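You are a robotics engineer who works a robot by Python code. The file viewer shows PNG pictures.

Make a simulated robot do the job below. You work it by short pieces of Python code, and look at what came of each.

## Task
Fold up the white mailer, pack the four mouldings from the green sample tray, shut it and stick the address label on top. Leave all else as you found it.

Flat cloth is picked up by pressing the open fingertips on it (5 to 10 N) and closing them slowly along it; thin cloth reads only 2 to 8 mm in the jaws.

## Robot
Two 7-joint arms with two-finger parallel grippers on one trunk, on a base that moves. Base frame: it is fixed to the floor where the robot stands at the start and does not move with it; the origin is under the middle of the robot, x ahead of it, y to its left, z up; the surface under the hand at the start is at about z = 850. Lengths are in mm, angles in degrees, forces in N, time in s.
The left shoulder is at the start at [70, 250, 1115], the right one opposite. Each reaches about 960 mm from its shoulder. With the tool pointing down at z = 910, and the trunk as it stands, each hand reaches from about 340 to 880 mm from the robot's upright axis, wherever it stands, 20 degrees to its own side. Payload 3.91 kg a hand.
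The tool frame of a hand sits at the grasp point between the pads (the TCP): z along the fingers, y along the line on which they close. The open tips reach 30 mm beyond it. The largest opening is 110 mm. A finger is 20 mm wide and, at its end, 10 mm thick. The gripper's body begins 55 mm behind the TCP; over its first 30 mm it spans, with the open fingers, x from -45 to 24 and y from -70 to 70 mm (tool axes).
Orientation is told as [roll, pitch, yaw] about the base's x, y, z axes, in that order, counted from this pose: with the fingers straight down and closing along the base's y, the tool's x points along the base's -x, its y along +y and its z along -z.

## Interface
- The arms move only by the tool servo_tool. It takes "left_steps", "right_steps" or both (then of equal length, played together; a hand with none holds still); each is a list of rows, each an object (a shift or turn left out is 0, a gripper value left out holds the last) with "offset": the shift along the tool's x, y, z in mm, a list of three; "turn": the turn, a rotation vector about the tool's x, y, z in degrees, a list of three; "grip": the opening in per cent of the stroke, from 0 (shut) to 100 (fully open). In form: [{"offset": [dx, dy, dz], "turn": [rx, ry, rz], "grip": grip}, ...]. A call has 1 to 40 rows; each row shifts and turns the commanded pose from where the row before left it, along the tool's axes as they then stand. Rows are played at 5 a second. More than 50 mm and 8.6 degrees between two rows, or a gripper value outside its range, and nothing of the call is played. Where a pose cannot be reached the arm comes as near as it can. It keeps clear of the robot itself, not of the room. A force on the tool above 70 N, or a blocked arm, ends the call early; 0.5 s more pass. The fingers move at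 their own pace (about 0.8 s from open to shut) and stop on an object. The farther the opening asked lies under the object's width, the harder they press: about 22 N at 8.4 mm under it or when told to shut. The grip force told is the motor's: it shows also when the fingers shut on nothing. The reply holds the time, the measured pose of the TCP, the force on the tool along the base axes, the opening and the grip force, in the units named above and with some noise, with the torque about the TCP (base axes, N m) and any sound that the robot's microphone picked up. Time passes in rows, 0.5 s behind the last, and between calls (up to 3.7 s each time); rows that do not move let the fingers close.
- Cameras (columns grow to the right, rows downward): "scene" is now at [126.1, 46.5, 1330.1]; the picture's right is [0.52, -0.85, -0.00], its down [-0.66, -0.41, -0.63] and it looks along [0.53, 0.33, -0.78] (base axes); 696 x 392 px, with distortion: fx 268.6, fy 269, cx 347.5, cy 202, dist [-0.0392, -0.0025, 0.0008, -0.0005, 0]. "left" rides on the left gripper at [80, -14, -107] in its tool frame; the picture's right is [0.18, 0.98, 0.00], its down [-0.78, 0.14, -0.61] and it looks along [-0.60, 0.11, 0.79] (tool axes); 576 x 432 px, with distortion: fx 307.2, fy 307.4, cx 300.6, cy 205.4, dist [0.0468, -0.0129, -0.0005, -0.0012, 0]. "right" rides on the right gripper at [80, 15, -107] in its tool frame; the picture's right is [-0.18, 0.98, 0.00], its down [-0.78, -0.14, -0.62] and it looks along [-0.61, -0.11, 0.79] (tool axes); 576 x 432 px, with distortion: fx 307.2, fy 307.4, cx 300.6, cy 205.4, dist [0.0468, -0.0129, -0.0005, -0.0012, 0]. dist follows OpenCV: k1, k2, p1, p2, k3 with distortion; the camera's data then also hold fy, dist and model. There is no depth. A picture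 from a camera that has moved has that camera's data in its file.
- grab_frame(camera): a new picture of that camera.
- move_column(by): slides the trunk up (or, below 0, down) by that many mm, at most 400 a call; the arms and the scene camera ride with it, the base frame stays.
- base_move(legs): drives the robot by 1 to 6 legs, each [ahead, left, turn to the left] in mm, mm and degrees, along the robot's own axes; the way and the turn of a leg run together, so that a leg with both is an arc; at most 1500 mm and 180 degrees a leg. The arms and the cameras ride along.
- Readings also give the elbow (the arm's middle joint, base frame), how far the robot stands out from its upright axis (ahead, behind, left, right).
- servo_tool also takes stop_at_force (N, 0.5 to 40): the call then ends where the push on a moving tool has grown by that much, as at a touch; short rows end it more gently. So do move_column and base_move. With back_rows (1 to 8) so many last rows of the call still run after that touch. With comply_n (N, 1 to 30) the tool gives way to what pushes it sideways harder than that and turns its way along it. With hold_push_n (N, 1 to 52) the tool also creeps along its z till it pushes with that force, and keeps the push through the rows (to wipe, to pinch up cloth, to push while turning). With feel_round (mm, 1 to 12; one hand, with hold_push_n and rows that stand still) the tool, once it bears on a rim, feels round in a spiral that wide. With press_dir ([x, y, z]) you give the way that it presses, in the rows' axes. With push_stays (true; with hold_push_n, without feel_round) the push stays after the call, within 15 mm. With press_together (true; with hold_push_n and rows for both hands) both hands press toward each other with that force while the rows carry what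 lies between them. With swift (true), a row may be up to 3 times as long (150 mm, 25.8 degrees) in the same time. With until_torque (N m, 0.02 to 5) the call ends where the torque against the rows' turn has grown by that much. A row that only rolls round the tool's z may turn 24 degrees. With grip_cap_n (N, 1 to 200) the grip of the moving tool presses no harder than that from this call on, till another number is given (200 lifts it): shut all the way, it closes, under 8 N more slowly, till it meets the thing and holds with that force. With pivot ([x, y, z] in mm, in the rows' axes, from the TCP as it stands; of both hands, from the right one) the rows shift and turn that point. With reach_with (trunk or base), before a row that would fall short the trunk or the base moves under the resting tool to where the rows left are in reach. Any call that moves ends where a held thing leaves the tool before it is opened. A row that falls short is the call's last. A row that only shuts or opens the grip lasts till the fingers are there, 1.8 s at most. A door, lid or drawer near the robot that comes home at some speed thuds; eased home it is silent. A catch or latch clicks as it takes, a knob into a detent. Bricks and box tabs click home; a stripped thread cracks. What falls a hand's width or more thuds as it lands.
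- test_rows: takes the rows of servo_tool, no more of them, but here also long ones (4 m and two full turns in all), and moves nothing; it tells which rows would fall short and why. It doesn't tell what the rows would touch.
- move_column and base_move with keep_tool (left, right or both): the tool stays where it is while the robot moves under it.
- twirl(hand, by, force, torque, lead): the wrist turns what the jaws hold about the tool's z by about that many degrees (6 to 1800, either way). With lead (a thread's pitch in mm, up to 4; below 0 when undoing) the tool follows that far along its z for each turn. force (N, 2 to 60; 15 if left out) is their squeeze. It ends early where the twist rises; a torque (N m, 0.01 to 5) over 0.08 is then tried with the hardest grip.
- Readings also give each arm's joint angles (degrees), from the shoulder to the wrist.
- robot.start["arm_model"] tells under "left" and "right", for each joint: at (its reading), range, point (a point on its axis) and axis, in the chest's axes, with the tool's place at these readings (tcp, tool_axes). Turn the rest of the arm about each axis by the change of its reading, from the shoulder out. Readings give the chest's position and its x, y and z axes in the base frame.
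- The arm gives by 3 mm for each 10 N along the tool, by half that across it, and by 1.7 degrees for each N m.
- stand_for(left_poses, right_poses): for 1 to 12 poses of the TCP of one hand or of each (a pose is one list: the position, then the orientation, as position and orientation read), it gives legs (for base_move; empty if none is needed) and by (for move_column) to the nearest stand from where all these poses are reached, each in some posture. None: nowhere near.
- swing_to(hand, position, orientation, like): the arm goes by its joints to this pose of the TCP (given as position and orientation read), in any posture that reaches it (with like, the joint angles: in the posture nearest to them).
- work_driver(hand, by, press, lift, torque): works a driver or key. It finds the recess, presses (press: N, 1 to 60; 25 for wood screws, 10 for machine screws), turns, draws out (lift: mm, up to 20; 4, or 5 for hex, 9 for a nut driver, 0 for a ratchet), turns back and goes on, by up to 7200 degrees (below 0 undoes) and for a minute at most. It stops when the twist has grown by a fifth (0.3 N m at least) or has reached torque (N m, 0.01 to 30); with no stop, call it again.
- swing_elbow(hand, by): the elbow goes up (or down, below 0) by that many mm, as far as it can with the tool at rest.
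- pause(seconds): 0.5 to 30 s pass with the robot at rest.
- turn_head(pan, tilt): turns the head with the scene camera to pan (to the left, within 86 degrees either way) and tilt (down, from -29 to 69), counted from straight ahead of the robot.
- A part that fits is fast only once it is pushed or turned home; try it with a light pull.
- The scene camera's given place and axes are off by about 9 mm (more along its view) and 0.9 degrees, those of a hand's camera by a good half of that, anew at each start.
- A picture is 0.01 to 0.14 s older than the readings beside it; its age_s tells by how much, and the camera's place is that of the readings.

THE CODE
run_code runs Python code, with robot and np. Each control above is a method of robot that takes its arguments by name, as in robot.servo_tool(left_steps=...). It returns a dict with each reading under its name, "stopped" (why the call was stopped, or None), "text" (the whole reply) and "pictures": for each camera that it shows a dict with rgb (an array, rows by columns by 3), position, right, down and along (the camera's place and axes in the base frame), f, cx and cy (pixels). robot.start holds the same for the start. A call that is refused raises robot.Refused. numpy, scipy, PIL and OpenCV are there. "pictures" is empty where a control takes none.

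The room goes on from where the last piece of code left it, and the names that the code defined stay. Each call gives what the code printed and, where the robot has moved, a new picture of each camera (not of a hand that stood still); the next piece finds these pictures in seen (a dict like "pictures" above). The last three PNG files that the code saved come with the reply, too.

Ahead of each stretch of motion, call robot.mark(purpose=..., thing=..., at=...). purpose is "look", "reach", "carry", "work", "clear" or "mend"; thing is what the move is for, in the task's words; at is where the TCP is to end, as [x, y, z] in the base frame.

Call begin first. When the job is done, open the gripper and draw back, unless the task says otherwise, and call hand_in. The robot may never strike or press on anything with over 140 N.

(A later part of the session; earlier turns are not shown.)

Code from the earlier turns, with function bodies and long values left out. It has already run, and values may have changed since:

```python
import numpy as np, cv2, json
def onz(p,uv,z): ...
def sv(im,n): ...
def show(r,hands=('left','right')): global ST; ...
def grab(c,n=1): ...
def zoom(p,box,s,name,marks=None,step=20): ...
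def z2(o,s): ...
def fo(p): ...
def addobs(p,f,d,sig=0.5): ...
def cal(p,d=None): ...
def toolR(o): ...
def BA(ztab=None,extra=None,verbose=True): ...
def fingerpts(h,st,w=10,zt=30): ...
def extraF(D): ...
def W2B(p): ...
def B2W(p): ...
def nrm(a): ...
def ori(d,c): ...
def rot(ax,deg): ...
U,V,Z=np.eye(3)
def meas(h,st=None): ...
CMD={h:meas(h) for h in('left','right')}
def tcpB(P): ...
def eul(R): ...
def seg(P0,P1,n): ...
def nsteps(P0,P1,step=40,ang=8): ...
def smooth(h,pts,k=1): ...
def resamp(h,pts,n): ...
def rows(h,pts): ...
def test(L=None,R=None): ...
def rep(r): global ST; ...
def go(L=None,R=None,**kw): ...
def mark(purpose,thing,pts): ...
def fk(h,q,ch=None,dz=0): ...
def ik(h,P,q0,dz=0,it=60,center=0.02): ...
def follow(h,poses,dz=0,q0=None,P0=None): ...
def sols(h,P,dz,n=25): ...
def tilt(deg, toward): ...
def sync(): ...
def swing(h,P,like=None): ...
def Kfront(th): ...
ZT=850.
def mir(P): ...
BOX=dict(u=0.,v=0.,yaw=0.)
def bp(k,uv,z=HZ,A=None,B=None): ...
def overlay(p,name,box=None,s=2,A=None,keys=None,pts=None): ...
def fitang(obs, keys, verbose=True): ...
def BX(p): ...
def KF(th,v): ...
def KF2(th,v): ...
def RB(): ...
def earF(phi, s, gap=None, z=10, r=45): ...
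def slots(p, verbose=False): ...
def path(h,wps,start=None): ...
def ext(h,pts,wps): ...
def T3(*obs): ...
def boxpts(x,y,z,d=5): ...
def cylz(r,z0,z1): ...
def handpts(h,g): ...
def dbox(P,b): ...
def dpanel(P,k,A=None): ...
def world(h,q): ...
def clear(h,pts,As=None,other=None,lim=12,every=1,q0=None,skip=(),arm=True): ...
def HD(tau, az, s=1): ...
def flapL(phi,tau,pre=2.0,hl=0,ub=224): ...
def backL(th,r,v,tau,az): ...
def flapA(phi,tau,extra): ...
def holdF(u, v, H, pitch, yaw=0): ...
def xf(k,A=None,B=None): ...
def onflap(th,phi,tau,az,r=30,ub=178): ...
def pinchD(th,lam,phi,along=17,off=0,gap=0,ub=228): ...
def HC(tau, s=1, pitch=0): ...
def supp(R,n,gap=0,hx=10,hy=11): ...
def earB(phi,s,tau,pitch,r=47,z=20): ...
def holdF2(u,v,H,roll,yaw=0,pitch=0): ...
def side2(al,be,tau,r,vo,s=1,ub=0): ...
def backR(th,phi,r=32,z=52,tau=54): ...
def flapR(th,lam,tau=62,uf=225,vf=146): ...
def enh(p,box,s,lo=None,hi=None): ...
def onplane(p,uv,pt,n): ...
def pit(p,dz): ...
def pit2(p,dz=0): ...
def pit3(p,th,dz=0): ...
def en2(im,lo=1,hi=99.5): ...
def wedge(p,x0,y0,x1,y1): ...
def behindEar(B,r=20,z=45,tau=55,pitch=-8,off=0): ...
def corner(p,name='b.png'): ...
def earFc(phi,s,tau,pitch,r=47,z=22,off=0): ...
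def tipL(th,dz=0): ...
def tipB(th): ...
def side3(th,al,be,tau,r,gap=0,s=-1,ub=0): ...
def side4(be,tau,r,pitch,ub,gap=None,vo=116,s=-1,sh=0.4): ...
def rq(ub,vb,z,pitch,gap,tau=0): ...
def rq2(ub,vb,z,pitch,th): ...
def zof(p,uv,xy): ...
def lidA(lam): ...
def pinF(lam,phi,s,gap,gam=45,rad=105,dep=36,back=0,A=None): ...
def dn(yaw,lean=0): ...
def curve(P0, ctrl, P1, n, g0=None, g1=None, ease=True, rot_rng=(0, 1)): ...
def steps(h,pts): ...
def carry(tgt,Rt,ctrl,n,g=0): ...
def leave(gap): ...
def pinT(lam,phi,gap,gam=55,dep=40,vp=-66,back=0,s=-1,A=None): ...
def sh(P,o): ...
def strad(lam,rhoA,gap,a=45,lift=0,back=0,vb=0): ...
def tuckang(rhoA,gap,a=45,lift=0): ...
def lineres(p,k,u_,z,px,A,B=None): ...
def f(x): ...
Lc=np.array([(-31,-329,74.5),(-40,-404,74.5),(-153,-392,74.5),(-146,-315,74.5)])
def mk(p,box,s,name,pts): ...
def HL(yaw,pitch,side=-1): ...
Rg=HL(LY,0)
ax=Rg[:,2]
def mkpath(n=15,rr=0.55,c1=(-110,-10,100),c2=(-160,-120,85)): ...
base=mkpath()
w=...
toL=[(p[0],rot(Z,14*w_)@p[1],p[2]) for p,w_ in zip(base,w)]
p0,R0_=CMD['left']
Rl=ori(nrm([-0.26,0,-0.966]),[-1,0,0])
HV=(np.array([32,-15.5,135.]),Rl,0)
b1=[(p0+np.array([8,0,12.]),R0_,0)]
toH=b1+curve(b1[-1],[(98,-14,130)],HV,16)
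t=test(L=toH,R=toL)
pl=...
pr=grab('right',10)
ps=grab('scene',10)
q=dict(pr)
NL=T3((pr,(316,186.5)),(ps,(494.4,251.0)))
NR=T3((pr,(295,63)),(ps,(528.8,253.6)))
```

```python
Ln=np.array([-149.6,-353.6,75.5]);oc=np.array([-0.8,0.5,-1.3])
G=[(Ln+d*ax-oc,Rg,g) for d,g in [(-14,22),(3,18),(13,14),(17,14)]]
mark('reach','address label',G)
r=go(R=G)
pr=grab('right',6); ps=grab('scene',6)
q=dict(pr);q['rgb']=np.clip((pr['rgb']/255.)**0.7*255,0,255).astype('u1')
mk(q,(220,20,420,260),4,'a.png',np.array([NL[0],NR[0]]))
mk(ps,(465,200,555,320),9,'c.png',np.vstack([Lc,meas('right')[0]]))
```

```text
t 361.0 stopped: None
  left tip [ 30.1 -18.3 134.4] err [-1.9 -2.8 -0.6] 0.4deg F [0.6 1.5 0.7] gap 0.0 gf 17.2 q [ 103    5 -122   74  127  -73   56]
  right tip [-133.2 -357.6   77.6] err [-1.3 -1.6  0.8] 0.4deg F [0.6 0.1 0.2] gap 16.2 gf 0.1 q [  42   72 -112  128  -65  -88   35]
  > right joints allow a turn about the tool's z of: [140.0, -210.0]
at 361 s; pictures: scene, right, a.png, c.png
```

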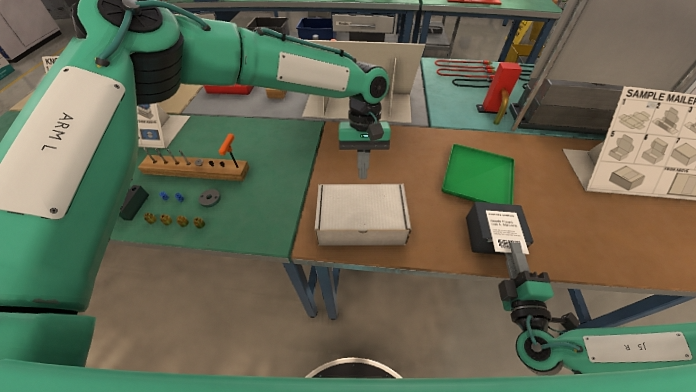

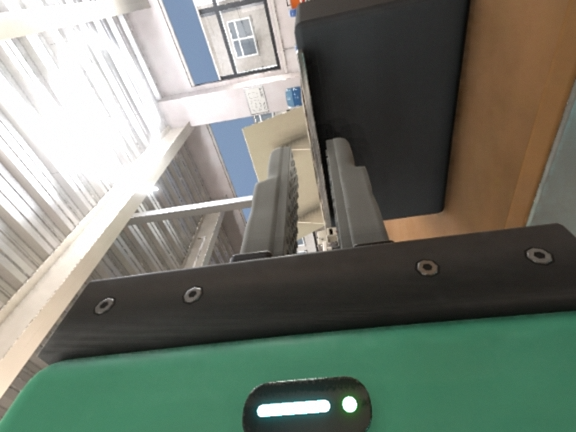

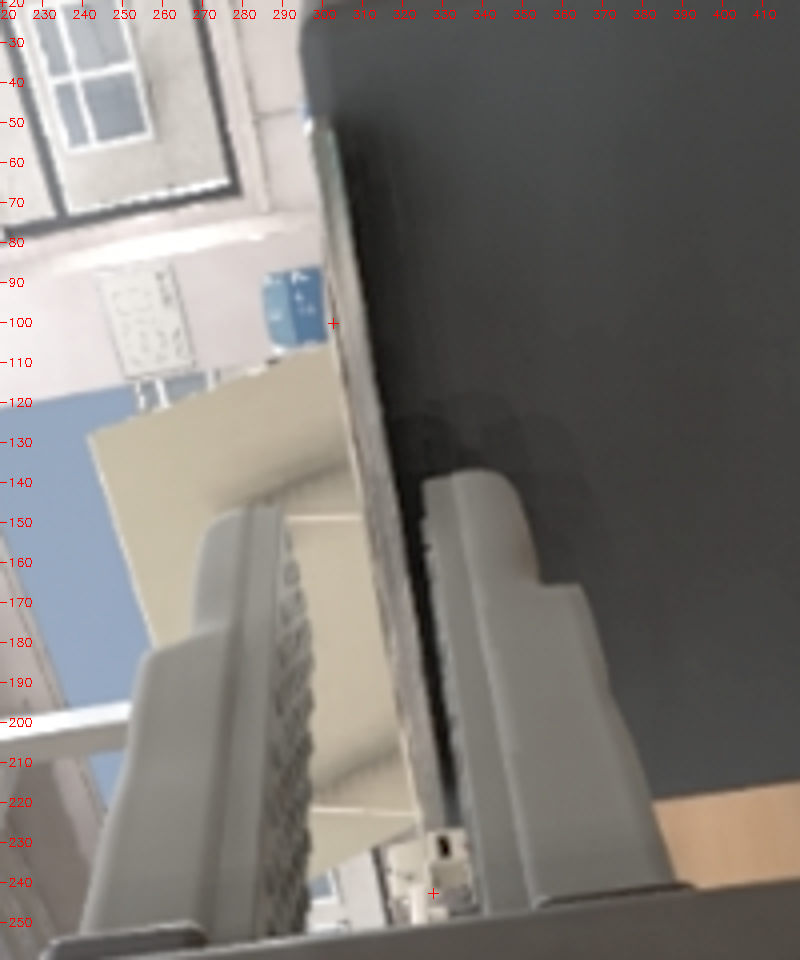

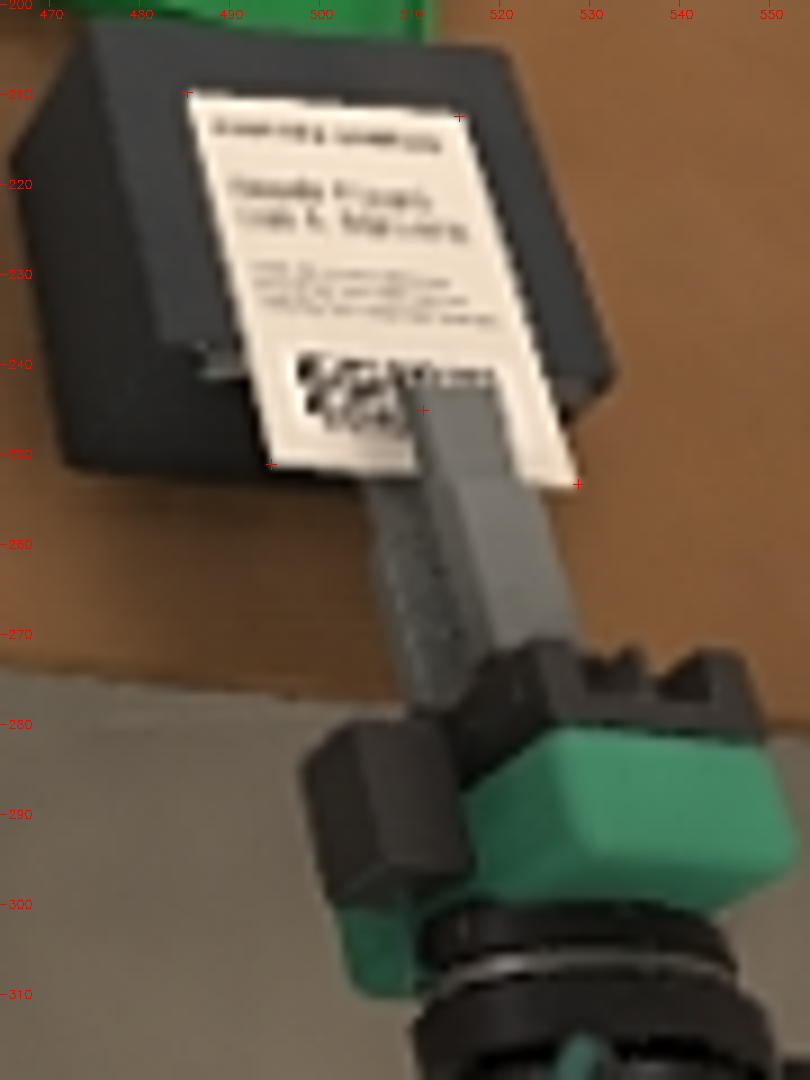

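```python
pg=CMD['right'][0]+np.array([0,0,-1.4])
mark('work','address label',[(pg-22*ax+[0,0,8],Rg,0)])
r=go(R=[(pg,Rg,0),(pg,Rg,0)])
Tg=meas('right')
r=go(R=[(pg-3*ax+[0,0,1.2],Rg,0),(pg-8*ax+[0,0,3],Rg,0),(pg-14*ax+[0,0,6],Rg,0),(pg-20*ax+[0,0,10],Rg,0)],stop_at_force=14)
pr=grab('right',6); ps=grab('scene',6)
q=dict(pr);q['rgb']=np.clip((pr['rgb']/255.)**0.7*255,0,255).astype('u1')
mk(q,(220,0,420,260),4,'a.png',np.array([NL[0],NR[0]]))
Lc[:,2]=75.5;Lt=(Lc-Tg[0])@Tg[1]
P=meas('right');mk(ps,(455,190,555,320),8,'c.png',np.vstack([Lt@P[1].T+P[0]]))
```

```text
t 361.5 stopped: None
  left tip [ 30.2 -18.2 134.4] err [-1.8 -2.7 -0.6] 0.4deg F [0.8 0.5 0.9] gap 0.0 gf 17.6 q [ 103    5 -122   74  127  -73   56]
  right tip [-133.6 -357.3   74.7] err [-1.7 -1.3 -0.7] 0.4deg F [-0.4  0.6  0.1] gap 0.3 gf 22.4 q [  42   72 -112  128  -65  -88   35]
  > right joints allow a turn about the tool's z of: [140.0, -210.0]
t 362.9 stopped: None
  left tip [ 30.  -18.2 134.3] err [-2.  -2.7 -0.7] 0.4deg F [-0.   0.1  0.6] gap 0.0 gf 17.1 q [ 103    5 -122   74  127  -73   56]
  right tip [-152.6 -354.3   84.9] err [-0.9 -0.5 -0.5] 0.6deg F [ 0.8 -0.1  0.4] gap 0.3 gf 22.0 q [  42   73 -115  130  -67  -91   34]
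  > right joints allow a turn about the tool's z of: [140.0, -210.0]
at 363 s; pictures: scene, right, a.png, c.png
```

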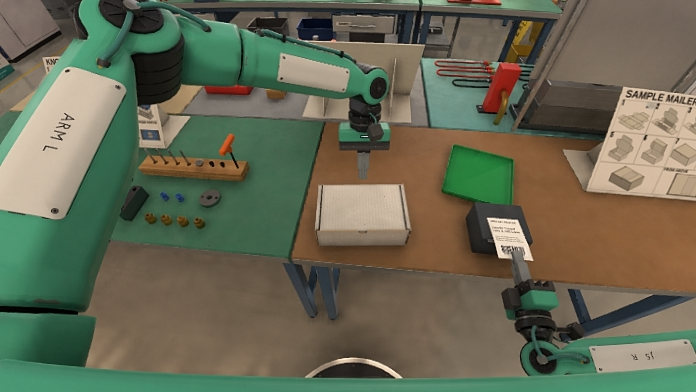

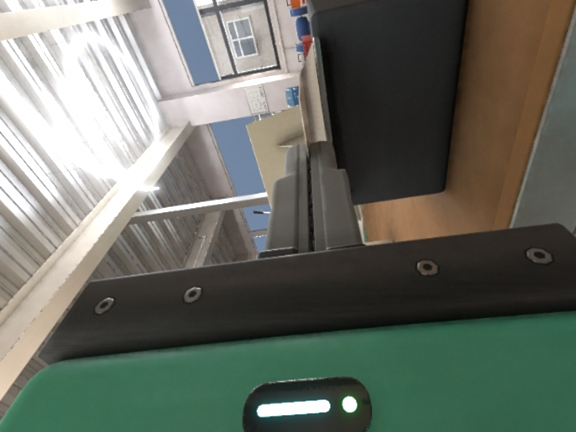

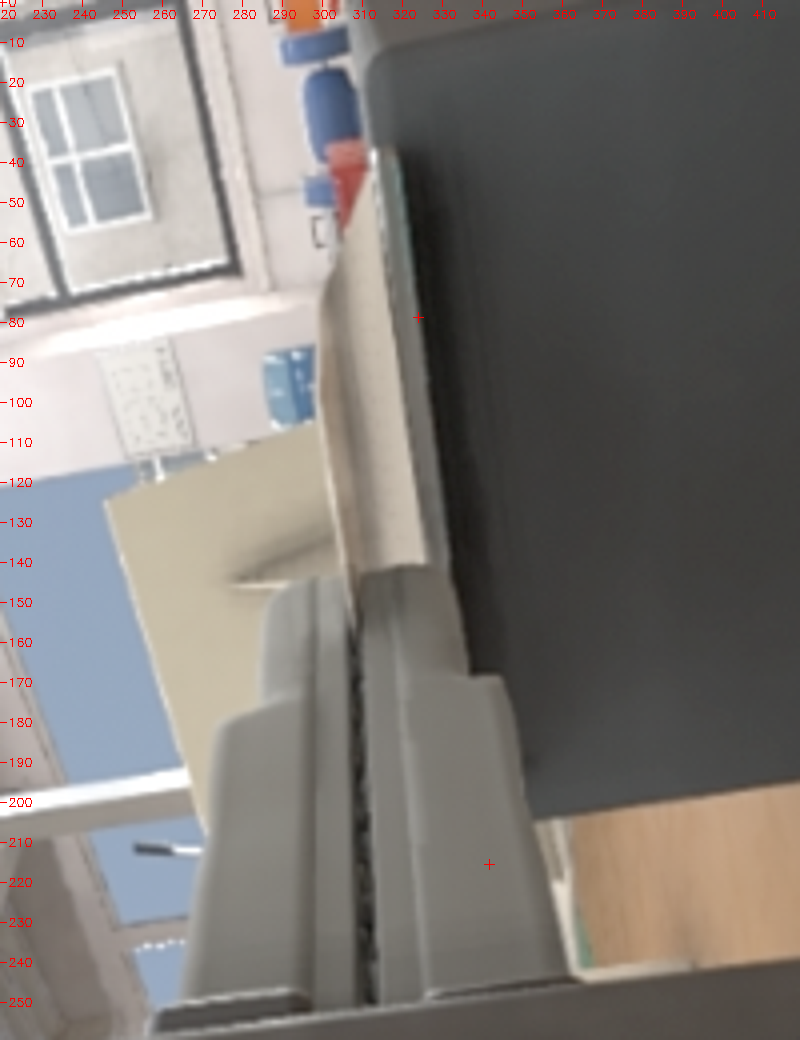

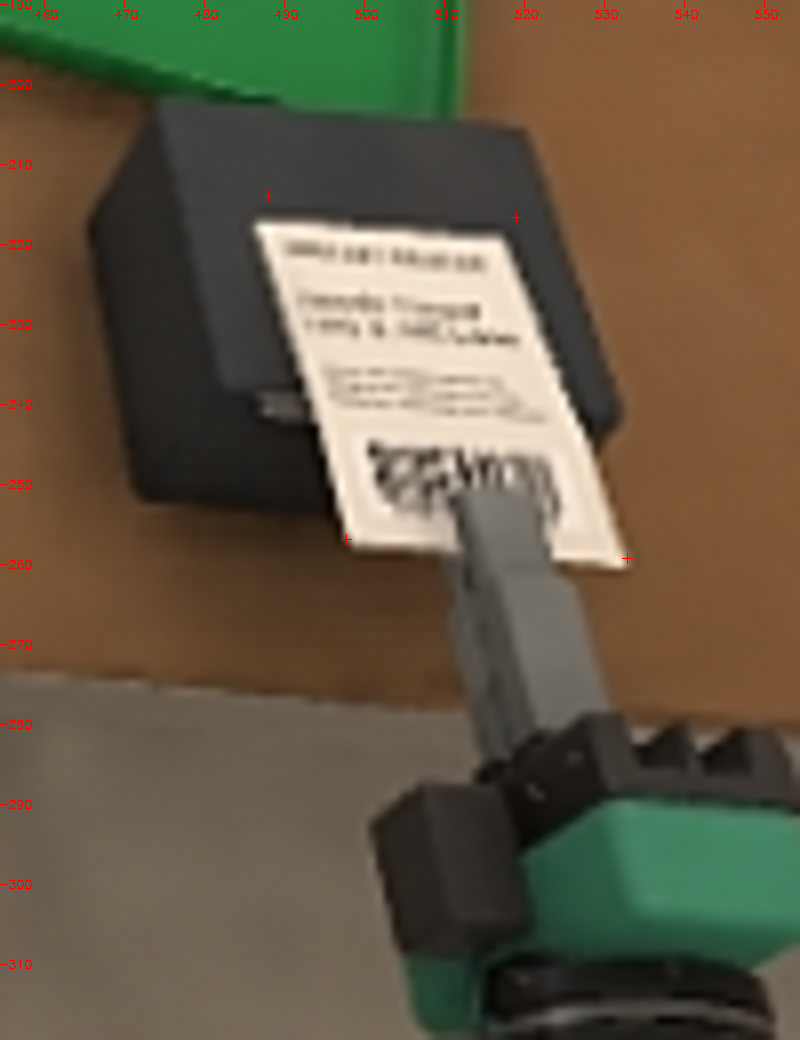

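```python
P0=(*CMD['right'],0)
PM=(np.array([-92,-215,138.]),HL(6,0),0)
C1=curve(P0,[(-150,-354,128),(-120,-310,140)],PM,9)
PE=(np.array([-60,-16,125.]),HL(-0.6,4),0)
C2=curve(PM,[(-70,-120,136)],PE,8)
steps('right',C1+C2);clear('right',C1+C2,every=2);t=test(R=C1+C2)
```

```text
right 17 max step 31.2 mm 1.4 deg
0 [-147. -348.  108.] q[  43   75 -113  133  -67  -87   32] m11 e0 
2 [-129. -315.  130.] q[  44   73 -109  136  -64  -85   27] m8 e0 
4 [-114. -279.  136.] q[  45   68 -107  137  -61  -83   22] m7 e0 
6 [-101. -245.  138.] q[  45   64 -105  136  -59  -82   19] m8 e0 
8 [ -92. -215.  138.] q[  45   60 -103  135  -58  -80   17] m9 e0 
10 [ -80. -156.  136.] q[ 43  49 -99 133 -53 -86   8] m11 e0 
12 [ -71. -103.  133.] q[ 42  39 -96 129 -50 -91   2] m15 e0 
14 [-64. -57. 129.] q[ 40  30 -94 125 -49 -94  -2] m19 e0 
16 [-60. -16. 125.] q[ 39  22 -91 120 -48 -96  -5] m19 e0 
17 every row is in reach
at 363 s; pictures: scene
```

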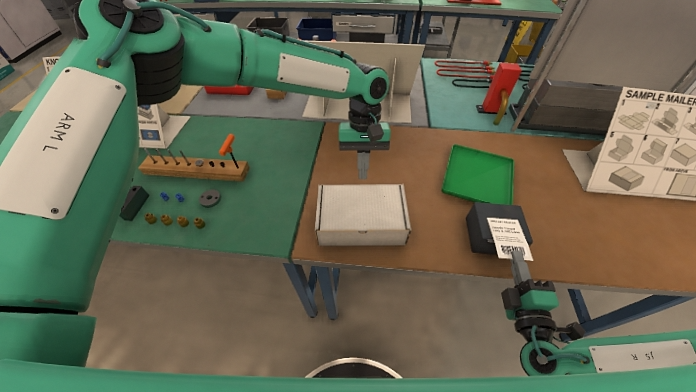

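```python
mark('carry','address label',C2)
r=go(R=C1)
pr=grab('right',6); ps=grab('scene',6); pl=grab('left',4)
P=meas('right');Lw=Lt@P[1].T+P[0]
mk(pr,(200,0,460,260),4,'a.png',Lw); mk(ps,(390,170,530,300),8,'c.png',Lw); mk(pl,(0,0,576,432),2,'b.png',Lw)
```

```text
t 365.1 stopped: None
  left tip [ 31.7 -15.5 132.8] err [-0.3  0.  -2.2] 0.4deg F [0.6 0.3 0.2] gap 0.0 gf 17.0 q [ 103    5 -122   74  127  -73   56]
  right tip [ -91.5 -214.1  139.5] err [0.5 0.9 1.5] 0.2deg F [-0.5  0.1  0.1] gap 0.3 gf 22.2 q [  51   60 -110  136  -58  -83   18]
  > right joints allow a turn about the tool's z of: [160.0, -200.0]
at 365 s; pictures: scene, right, a.png, c.png, b.png
```

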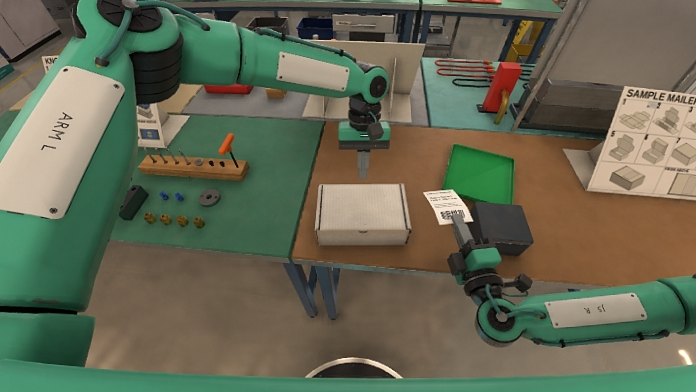

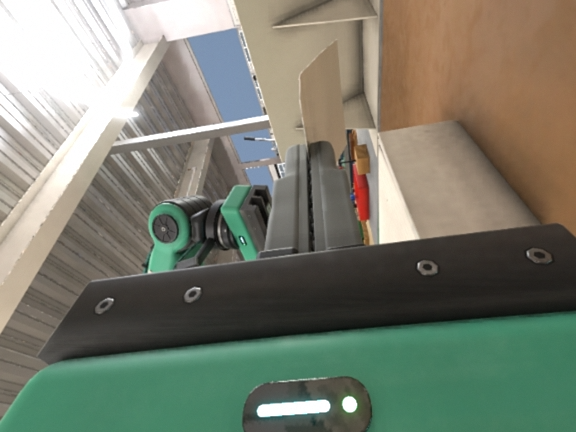

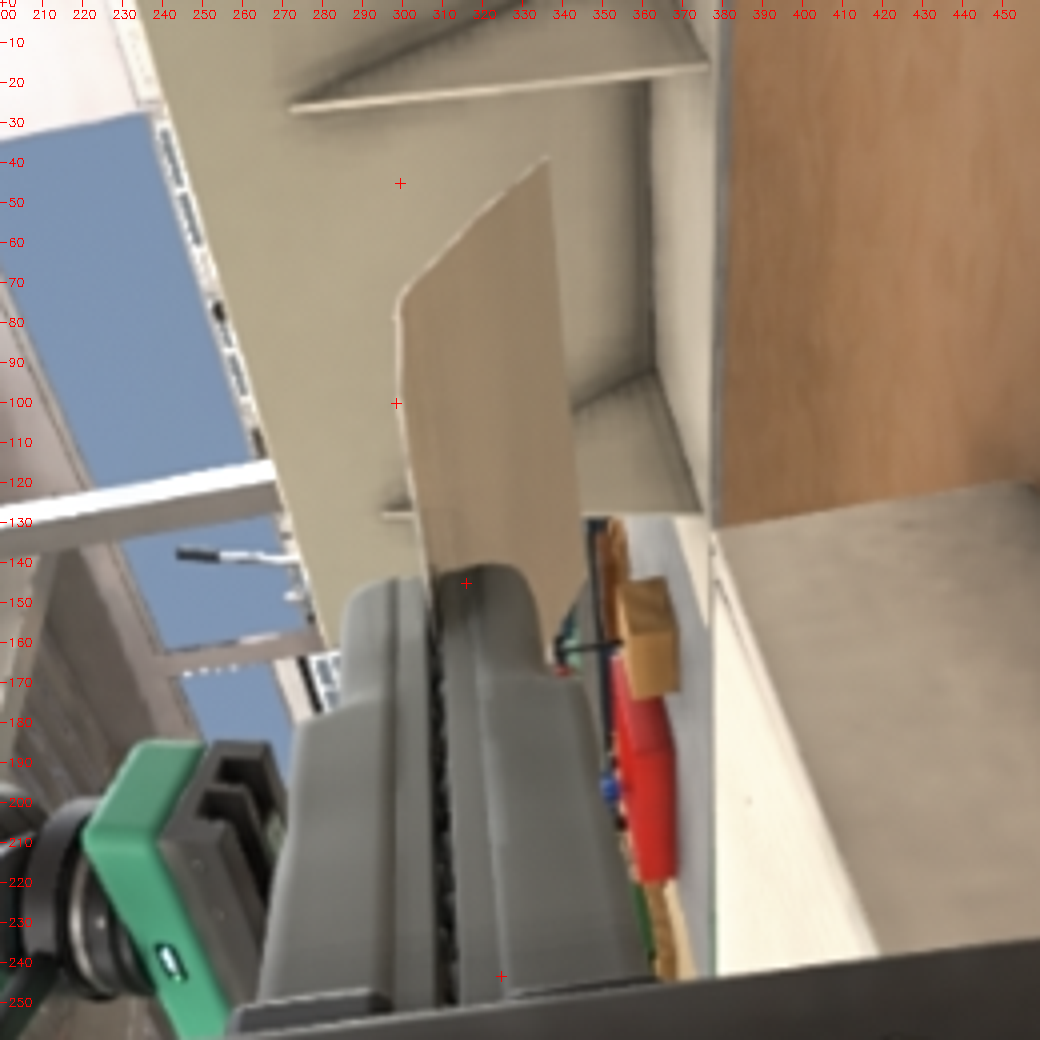

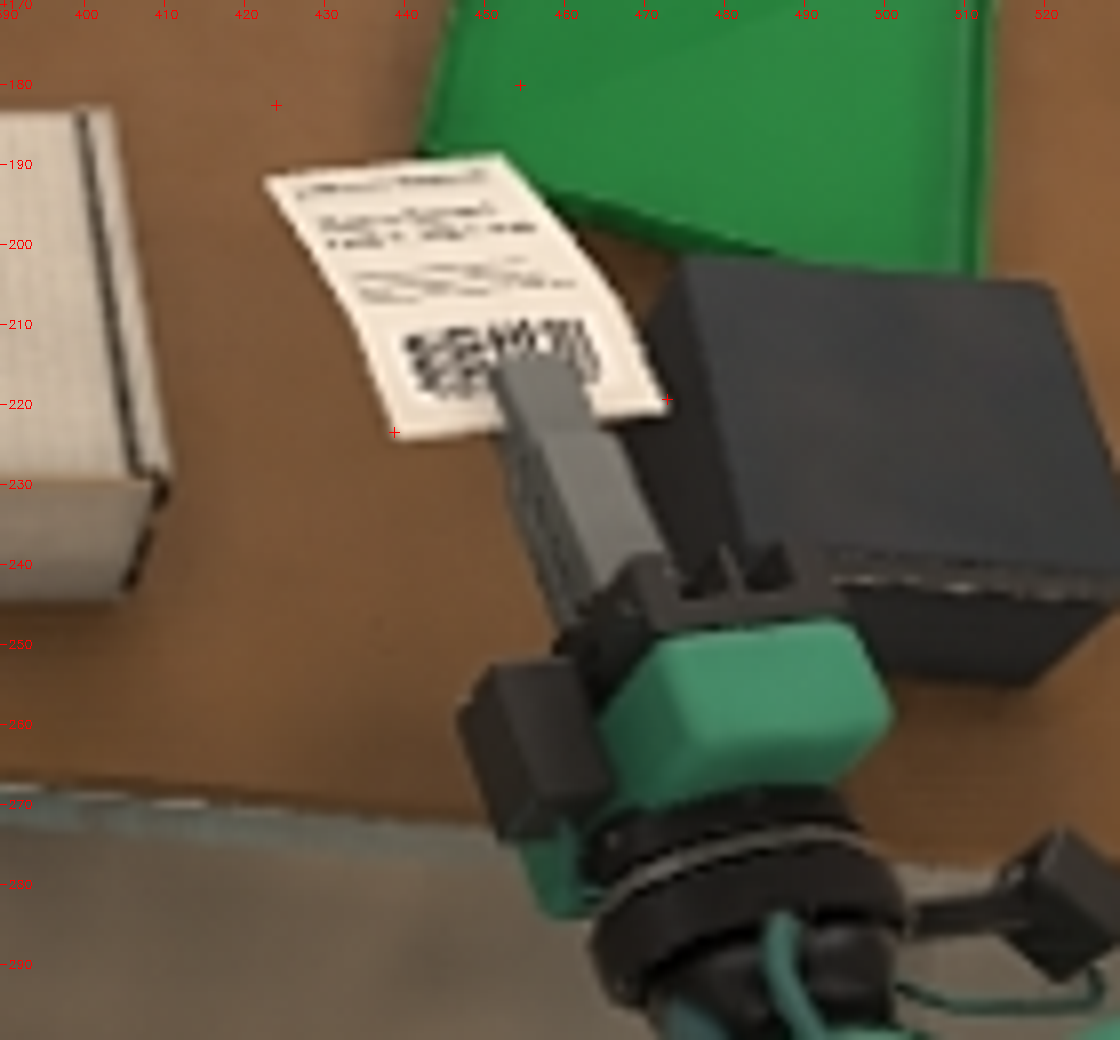

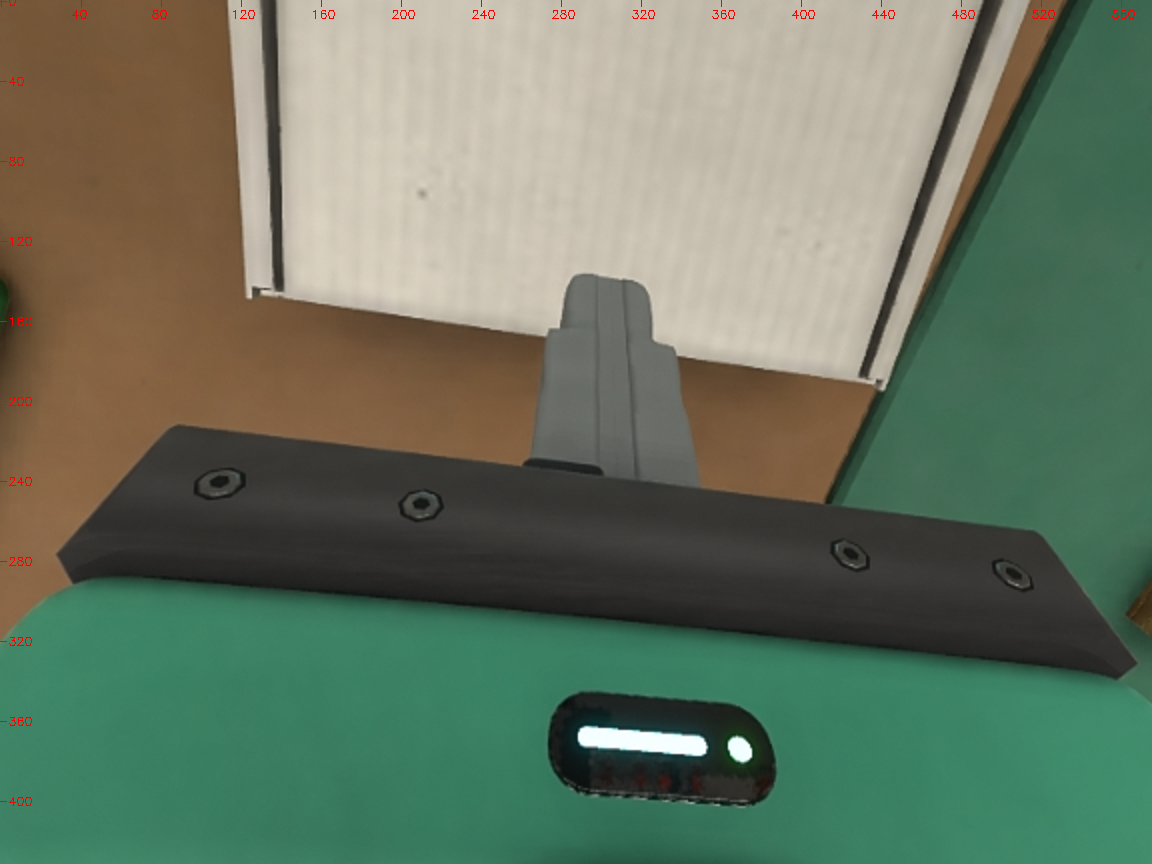

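```python
P=meas('right');tl=lambda X:(np.array(X)-P[0])@P[1]
FRp=T3((pr,(336.3,38)),(ps,(452.3,188.5)));FLp=T3((pr,(346,143)),(ps,(422.3,191.5)));H1=T3((pr,(299.3,74)),(ps,(466.5,207)));NRp=T3((pr,(299,100)),(ps,(473.3,221)))
for n,x in (('FR',FRp),('FL',FLp),('H',H1),('NR',NRp)): print(n,x,tl(x[0]))
print(Lt)
# box pose from left + scene
sv(zoom(ps,(300,170,420,255),9,None,step=10),'c.png')
a=zoom(pl,(110,125,170,165),12,None,step=10);b=zoom(pl,(405,165,465,205),12,None,step=10);sv(np.vstack([a,b]),'b.png')
```

```text
FR (array([   5. , -240.3,  115.6]), np.float64(0.3)) [36.1 23.8 93.3]
FL (array([  -3.4, -164.5,  115.5]), np.float64(0.7)) [-40.1  24.1  92.7]
H (array([ -68.4, -248.5,  139.4]), np.float64(1.6)) [36.6 -0.  19.4]
NR (array([-105.9, -253. ,  139.4]), np.float64(1.5)) [ 37.2  -0.  -18.4]
[[-40.1  -0.8  98.6]
 [ 35.5  -1.   98.4]
 [ 36.7  -0.9 -15.2]
 [-40.6  -0.6 -17.2]]
at 365 s; pictures: c.png, b.png
```

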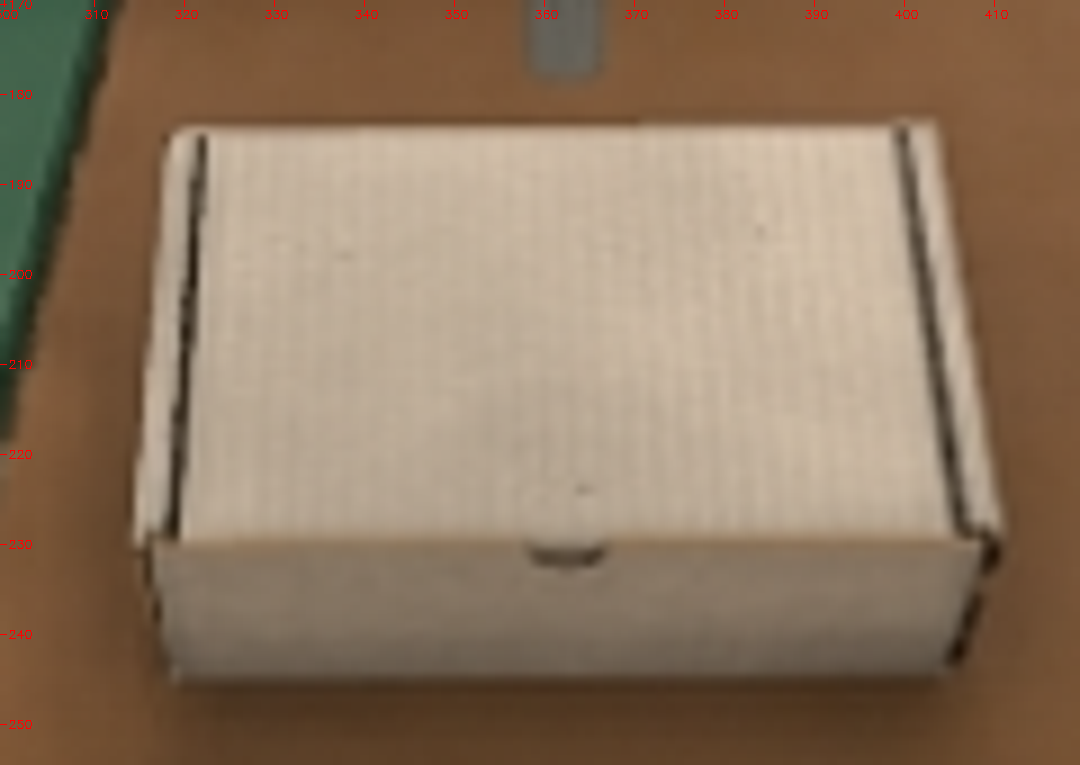

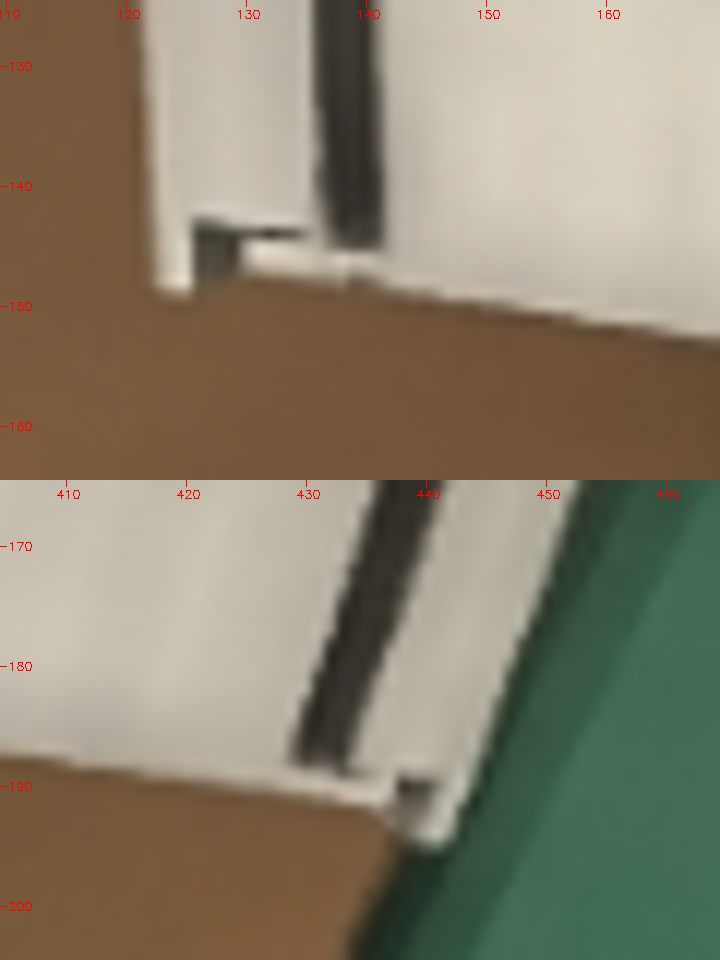

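```python
BRc=T3((pl,(141.5,146.3)),(ps,(398.9,184.0)));BLc=T3((pl,(428.6,188.7)),(ps,(322.6,184.6)));print(BRc,BLc)
for p,uv in [(pl,(141.5,146.3)),(pl,(428.6,188.7)),(pl,(137.5,2)),(pl,(487.5,2)),(ps,(398.9,184)),(ps,(322.6,184.6)),(ps,(319.5,229)),(ps,(405.7,229))]:
    print(p['cam'],uv,B2W(onz(cal(p),uv,ZT+78)))
```

```text
(array([  54. , -118.7,   76.8]), np.float64(0.1)) (array([54.3, 87. , 76.6]), np.float64(0.5))
left (141.5, 146.3) [[  53.6 -118.1   78. ]]
left (428.6, 188.7) [[54.3 86.7 78. ]]
left (137.5, 2) [[ -28.3 -116.7   78. ]]
left (487.5, 2) [[-63.1  82.5  78. ]]
scene (398.9, 184) [[  52.9 -118.4   78. ]]
scene (322.6, 184.6) [[52.7 86.5 78. ]]
scene (319.5, 229) [[-86.2  86.1  78. ]]
scene (405.7, 229) [[ -87.7 -118.2   78. ]]
at 365 s; pictures: none, as the robot has not moved
```

```python
BOX.update(u=-16.6,v=-16,yaw=-0.3)
PE=(np.array([-50,-18,116.]),HL(-0.3,4),0)
C2=curve((*CMD['right'],0),[(-66,-120,138),(-52,-30,128)],PE,9)
steps('right',C2);clear('right',C2,every=4)
mark('carry','address label',[(np.array([-53,-18,92.5]),HL(-0.3,6),0)])
r=go(R=C2)
pr=grab('right',6); ps=grab('scene',6); pl=grab('left',4)
TG=bp('base',[(57,38),(57,-38),(-57,-38),(-57,38)],78)
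mk(pr,(200,0,460,260),4,'a.png',TG); mk(ps,(300,160,430,280),8,'c.png',TG); mk(pl,(0,0,576,432),2,'b.png',TG)
```

```text
right 9 max step 28.1 mm 0.8 deg
0 [ -85. -188.  138.] q[  50   54 -107  135  -54  -86   15] m9 e0 
4 [-63. -93. 132.] q[  46   36 -100  128  -47  -94    4] m16 e0 
8 [-50. -18. 116.] q[ 42  23 -94 119 -46 -97  -1] m18 e0 
t 368.0 stopped: None
  left tip [ 31.6 -15.1 133. ] err [-0.4  0.4 -2. ] 0.4deg F [-0.5  0.2  0.8] gap 0.0 gf 17.1 q [ 104    5 -122   74  127  -73   56]
  right tip [-52.5 -18.9 117.3] err [-2.5 -0.9  1.3] 0.2deg F [0.3 0.3 0.5] gap 0.3 gf 22.5 q [  47   23 -100  120  -43 -101    2]
  > right joints allow a turn about the tool's z of: [210.0, -200.0]
at 368 s; pictures: scene, right, a.png, c.png, b.png
```

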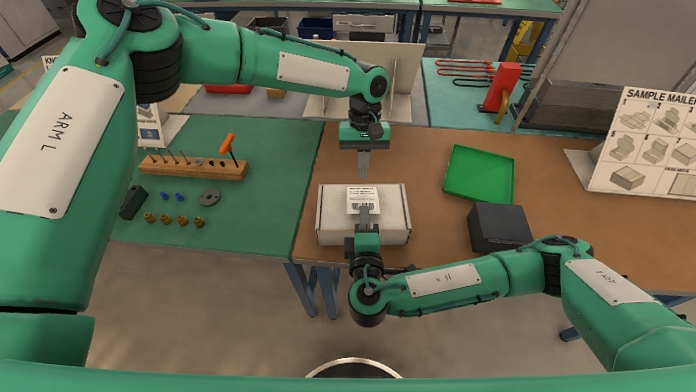

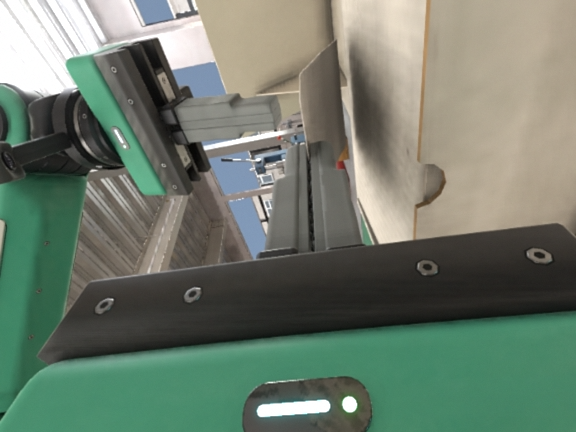

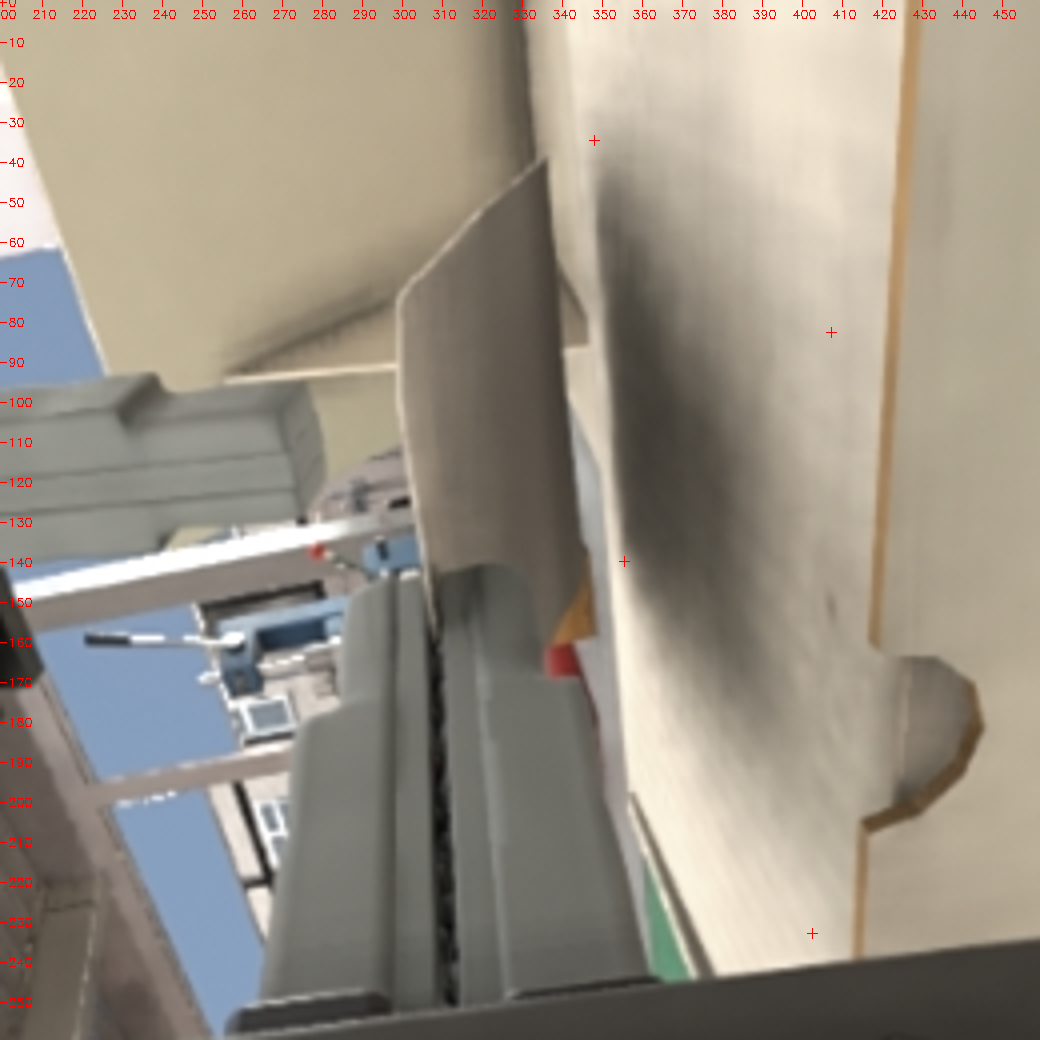

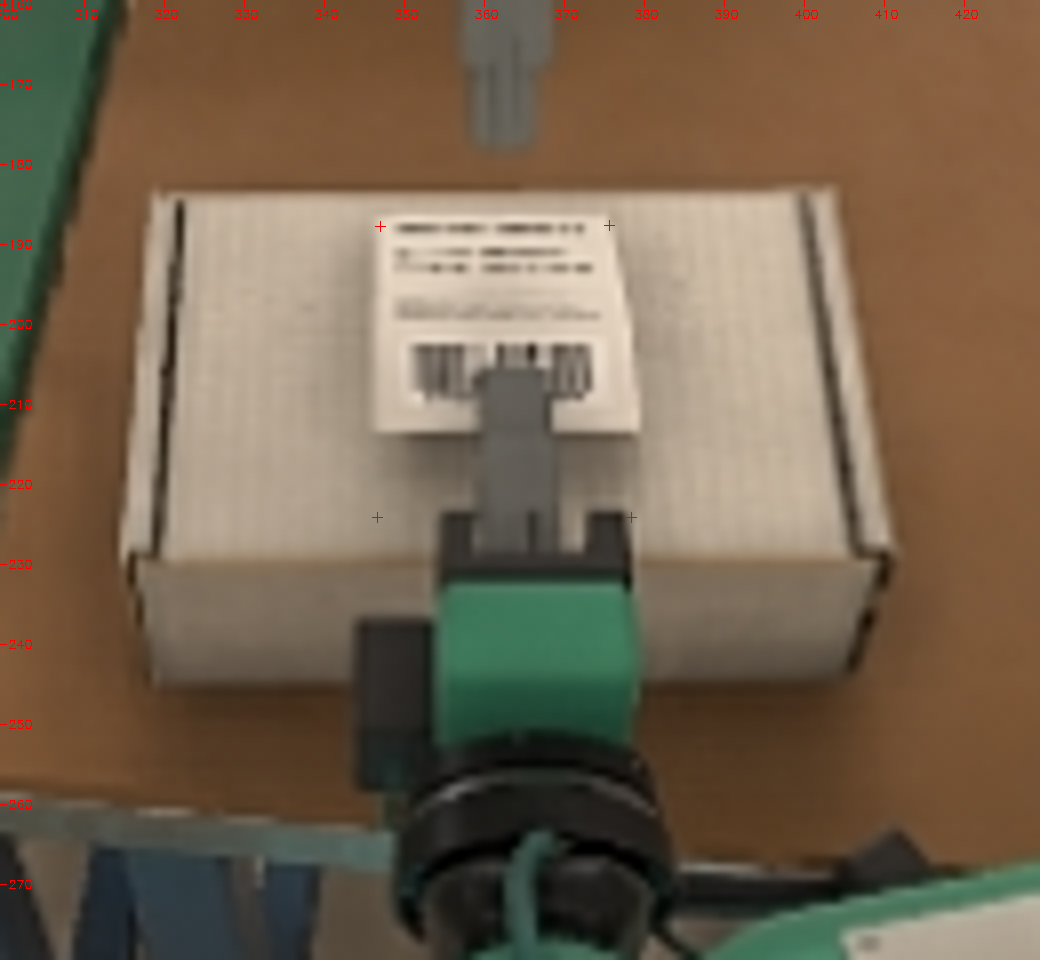

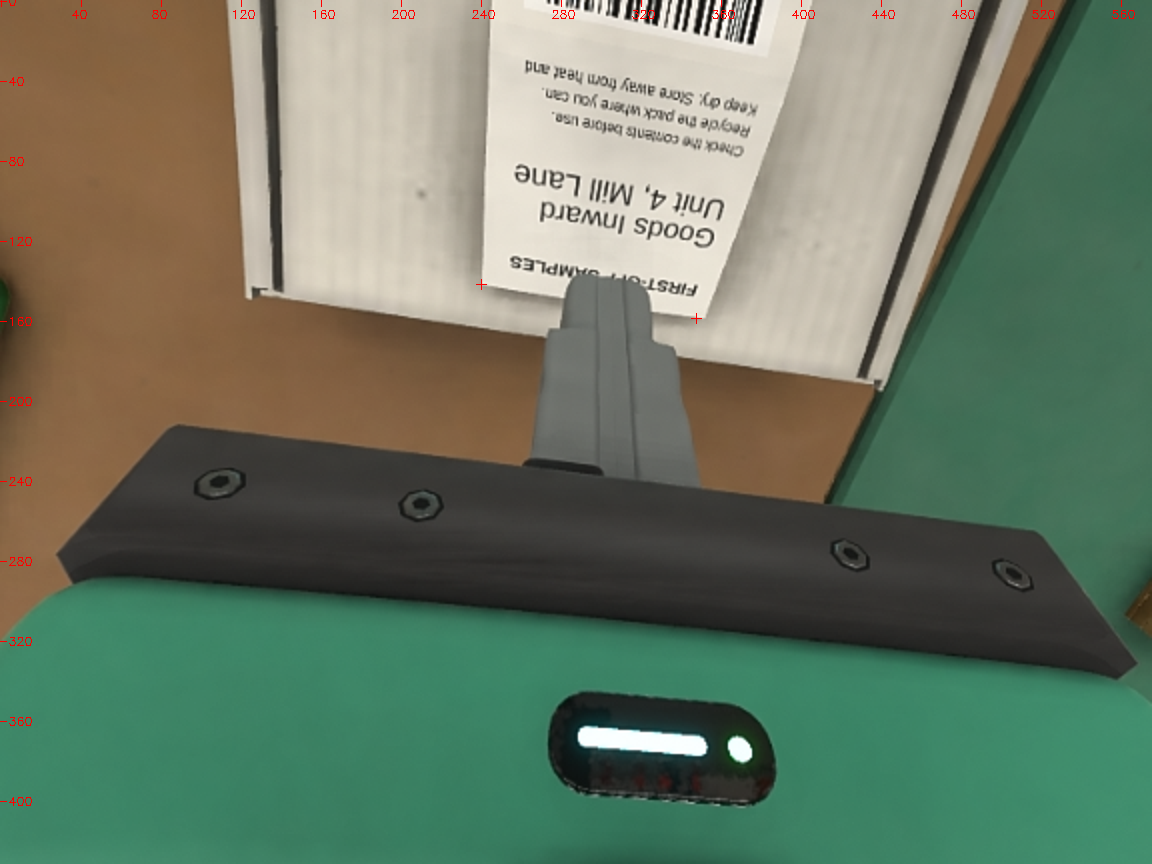

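```python
oR2=np.array([-1.8,-0.5,0.8])
D=[(np.array(p)-oR2,HL(-0.3,pt),0) for p,pt in [((-51,-18.6,109),4.3),((-51.6,-18.6,102),5),((-52.6,-18.6,96),5.6),((-53.2,-18.6,92.5),6)]]
def LP(u,v,z,lean=4,g=0): return (np.array([u,v,z],float),ori([-np.sin(np.radians(lean)),0,-np.cos(np.radians(lean))],[-1,0,0]),g)
DL=[LP(30,-15.5,128,13),LP(27,-15.5,118,10),LP(24,-15.5,106,7),LP(22,-15.5,95,4)]
r=go(L=DL,R=D)
pr=grab('right',6); ps=grab('scene',6); pl=grab('left',4)
mk(pr,(200,0,460,260),4,'a.png',TG); mk(ps,(300,160,430,280),8,'c.png',TG); mk(pl,(0,0,576,432),2,'b.png',TG)
```

```text
t 369.4 stopped: None
  left tip [ 21.7 -18.   95.5] err [-0.3 -2.5  0.5] 0.4deg F [ 0.3 -0.1  0.1] gap 0.0 gf 17.4 q [ 104    5 -126   84  115  -60   67]
  right tip [-52.8 -17.5  91. ] err [-1.4  0.6 -0.7] 0.3deg F [ 0.1  0.4 -1. ] gap 0.3 gf 22.3 q [  46   22 -101  117  -42 -100    5]
  > left joints allow a turn about the tool's z of: [240.0, -120.0]
  > right joints allow a turn about the tool's z of: [210.0, -200.0]
at 369 s; pictures: scene, right, left, a.png, c.png, b.png
```

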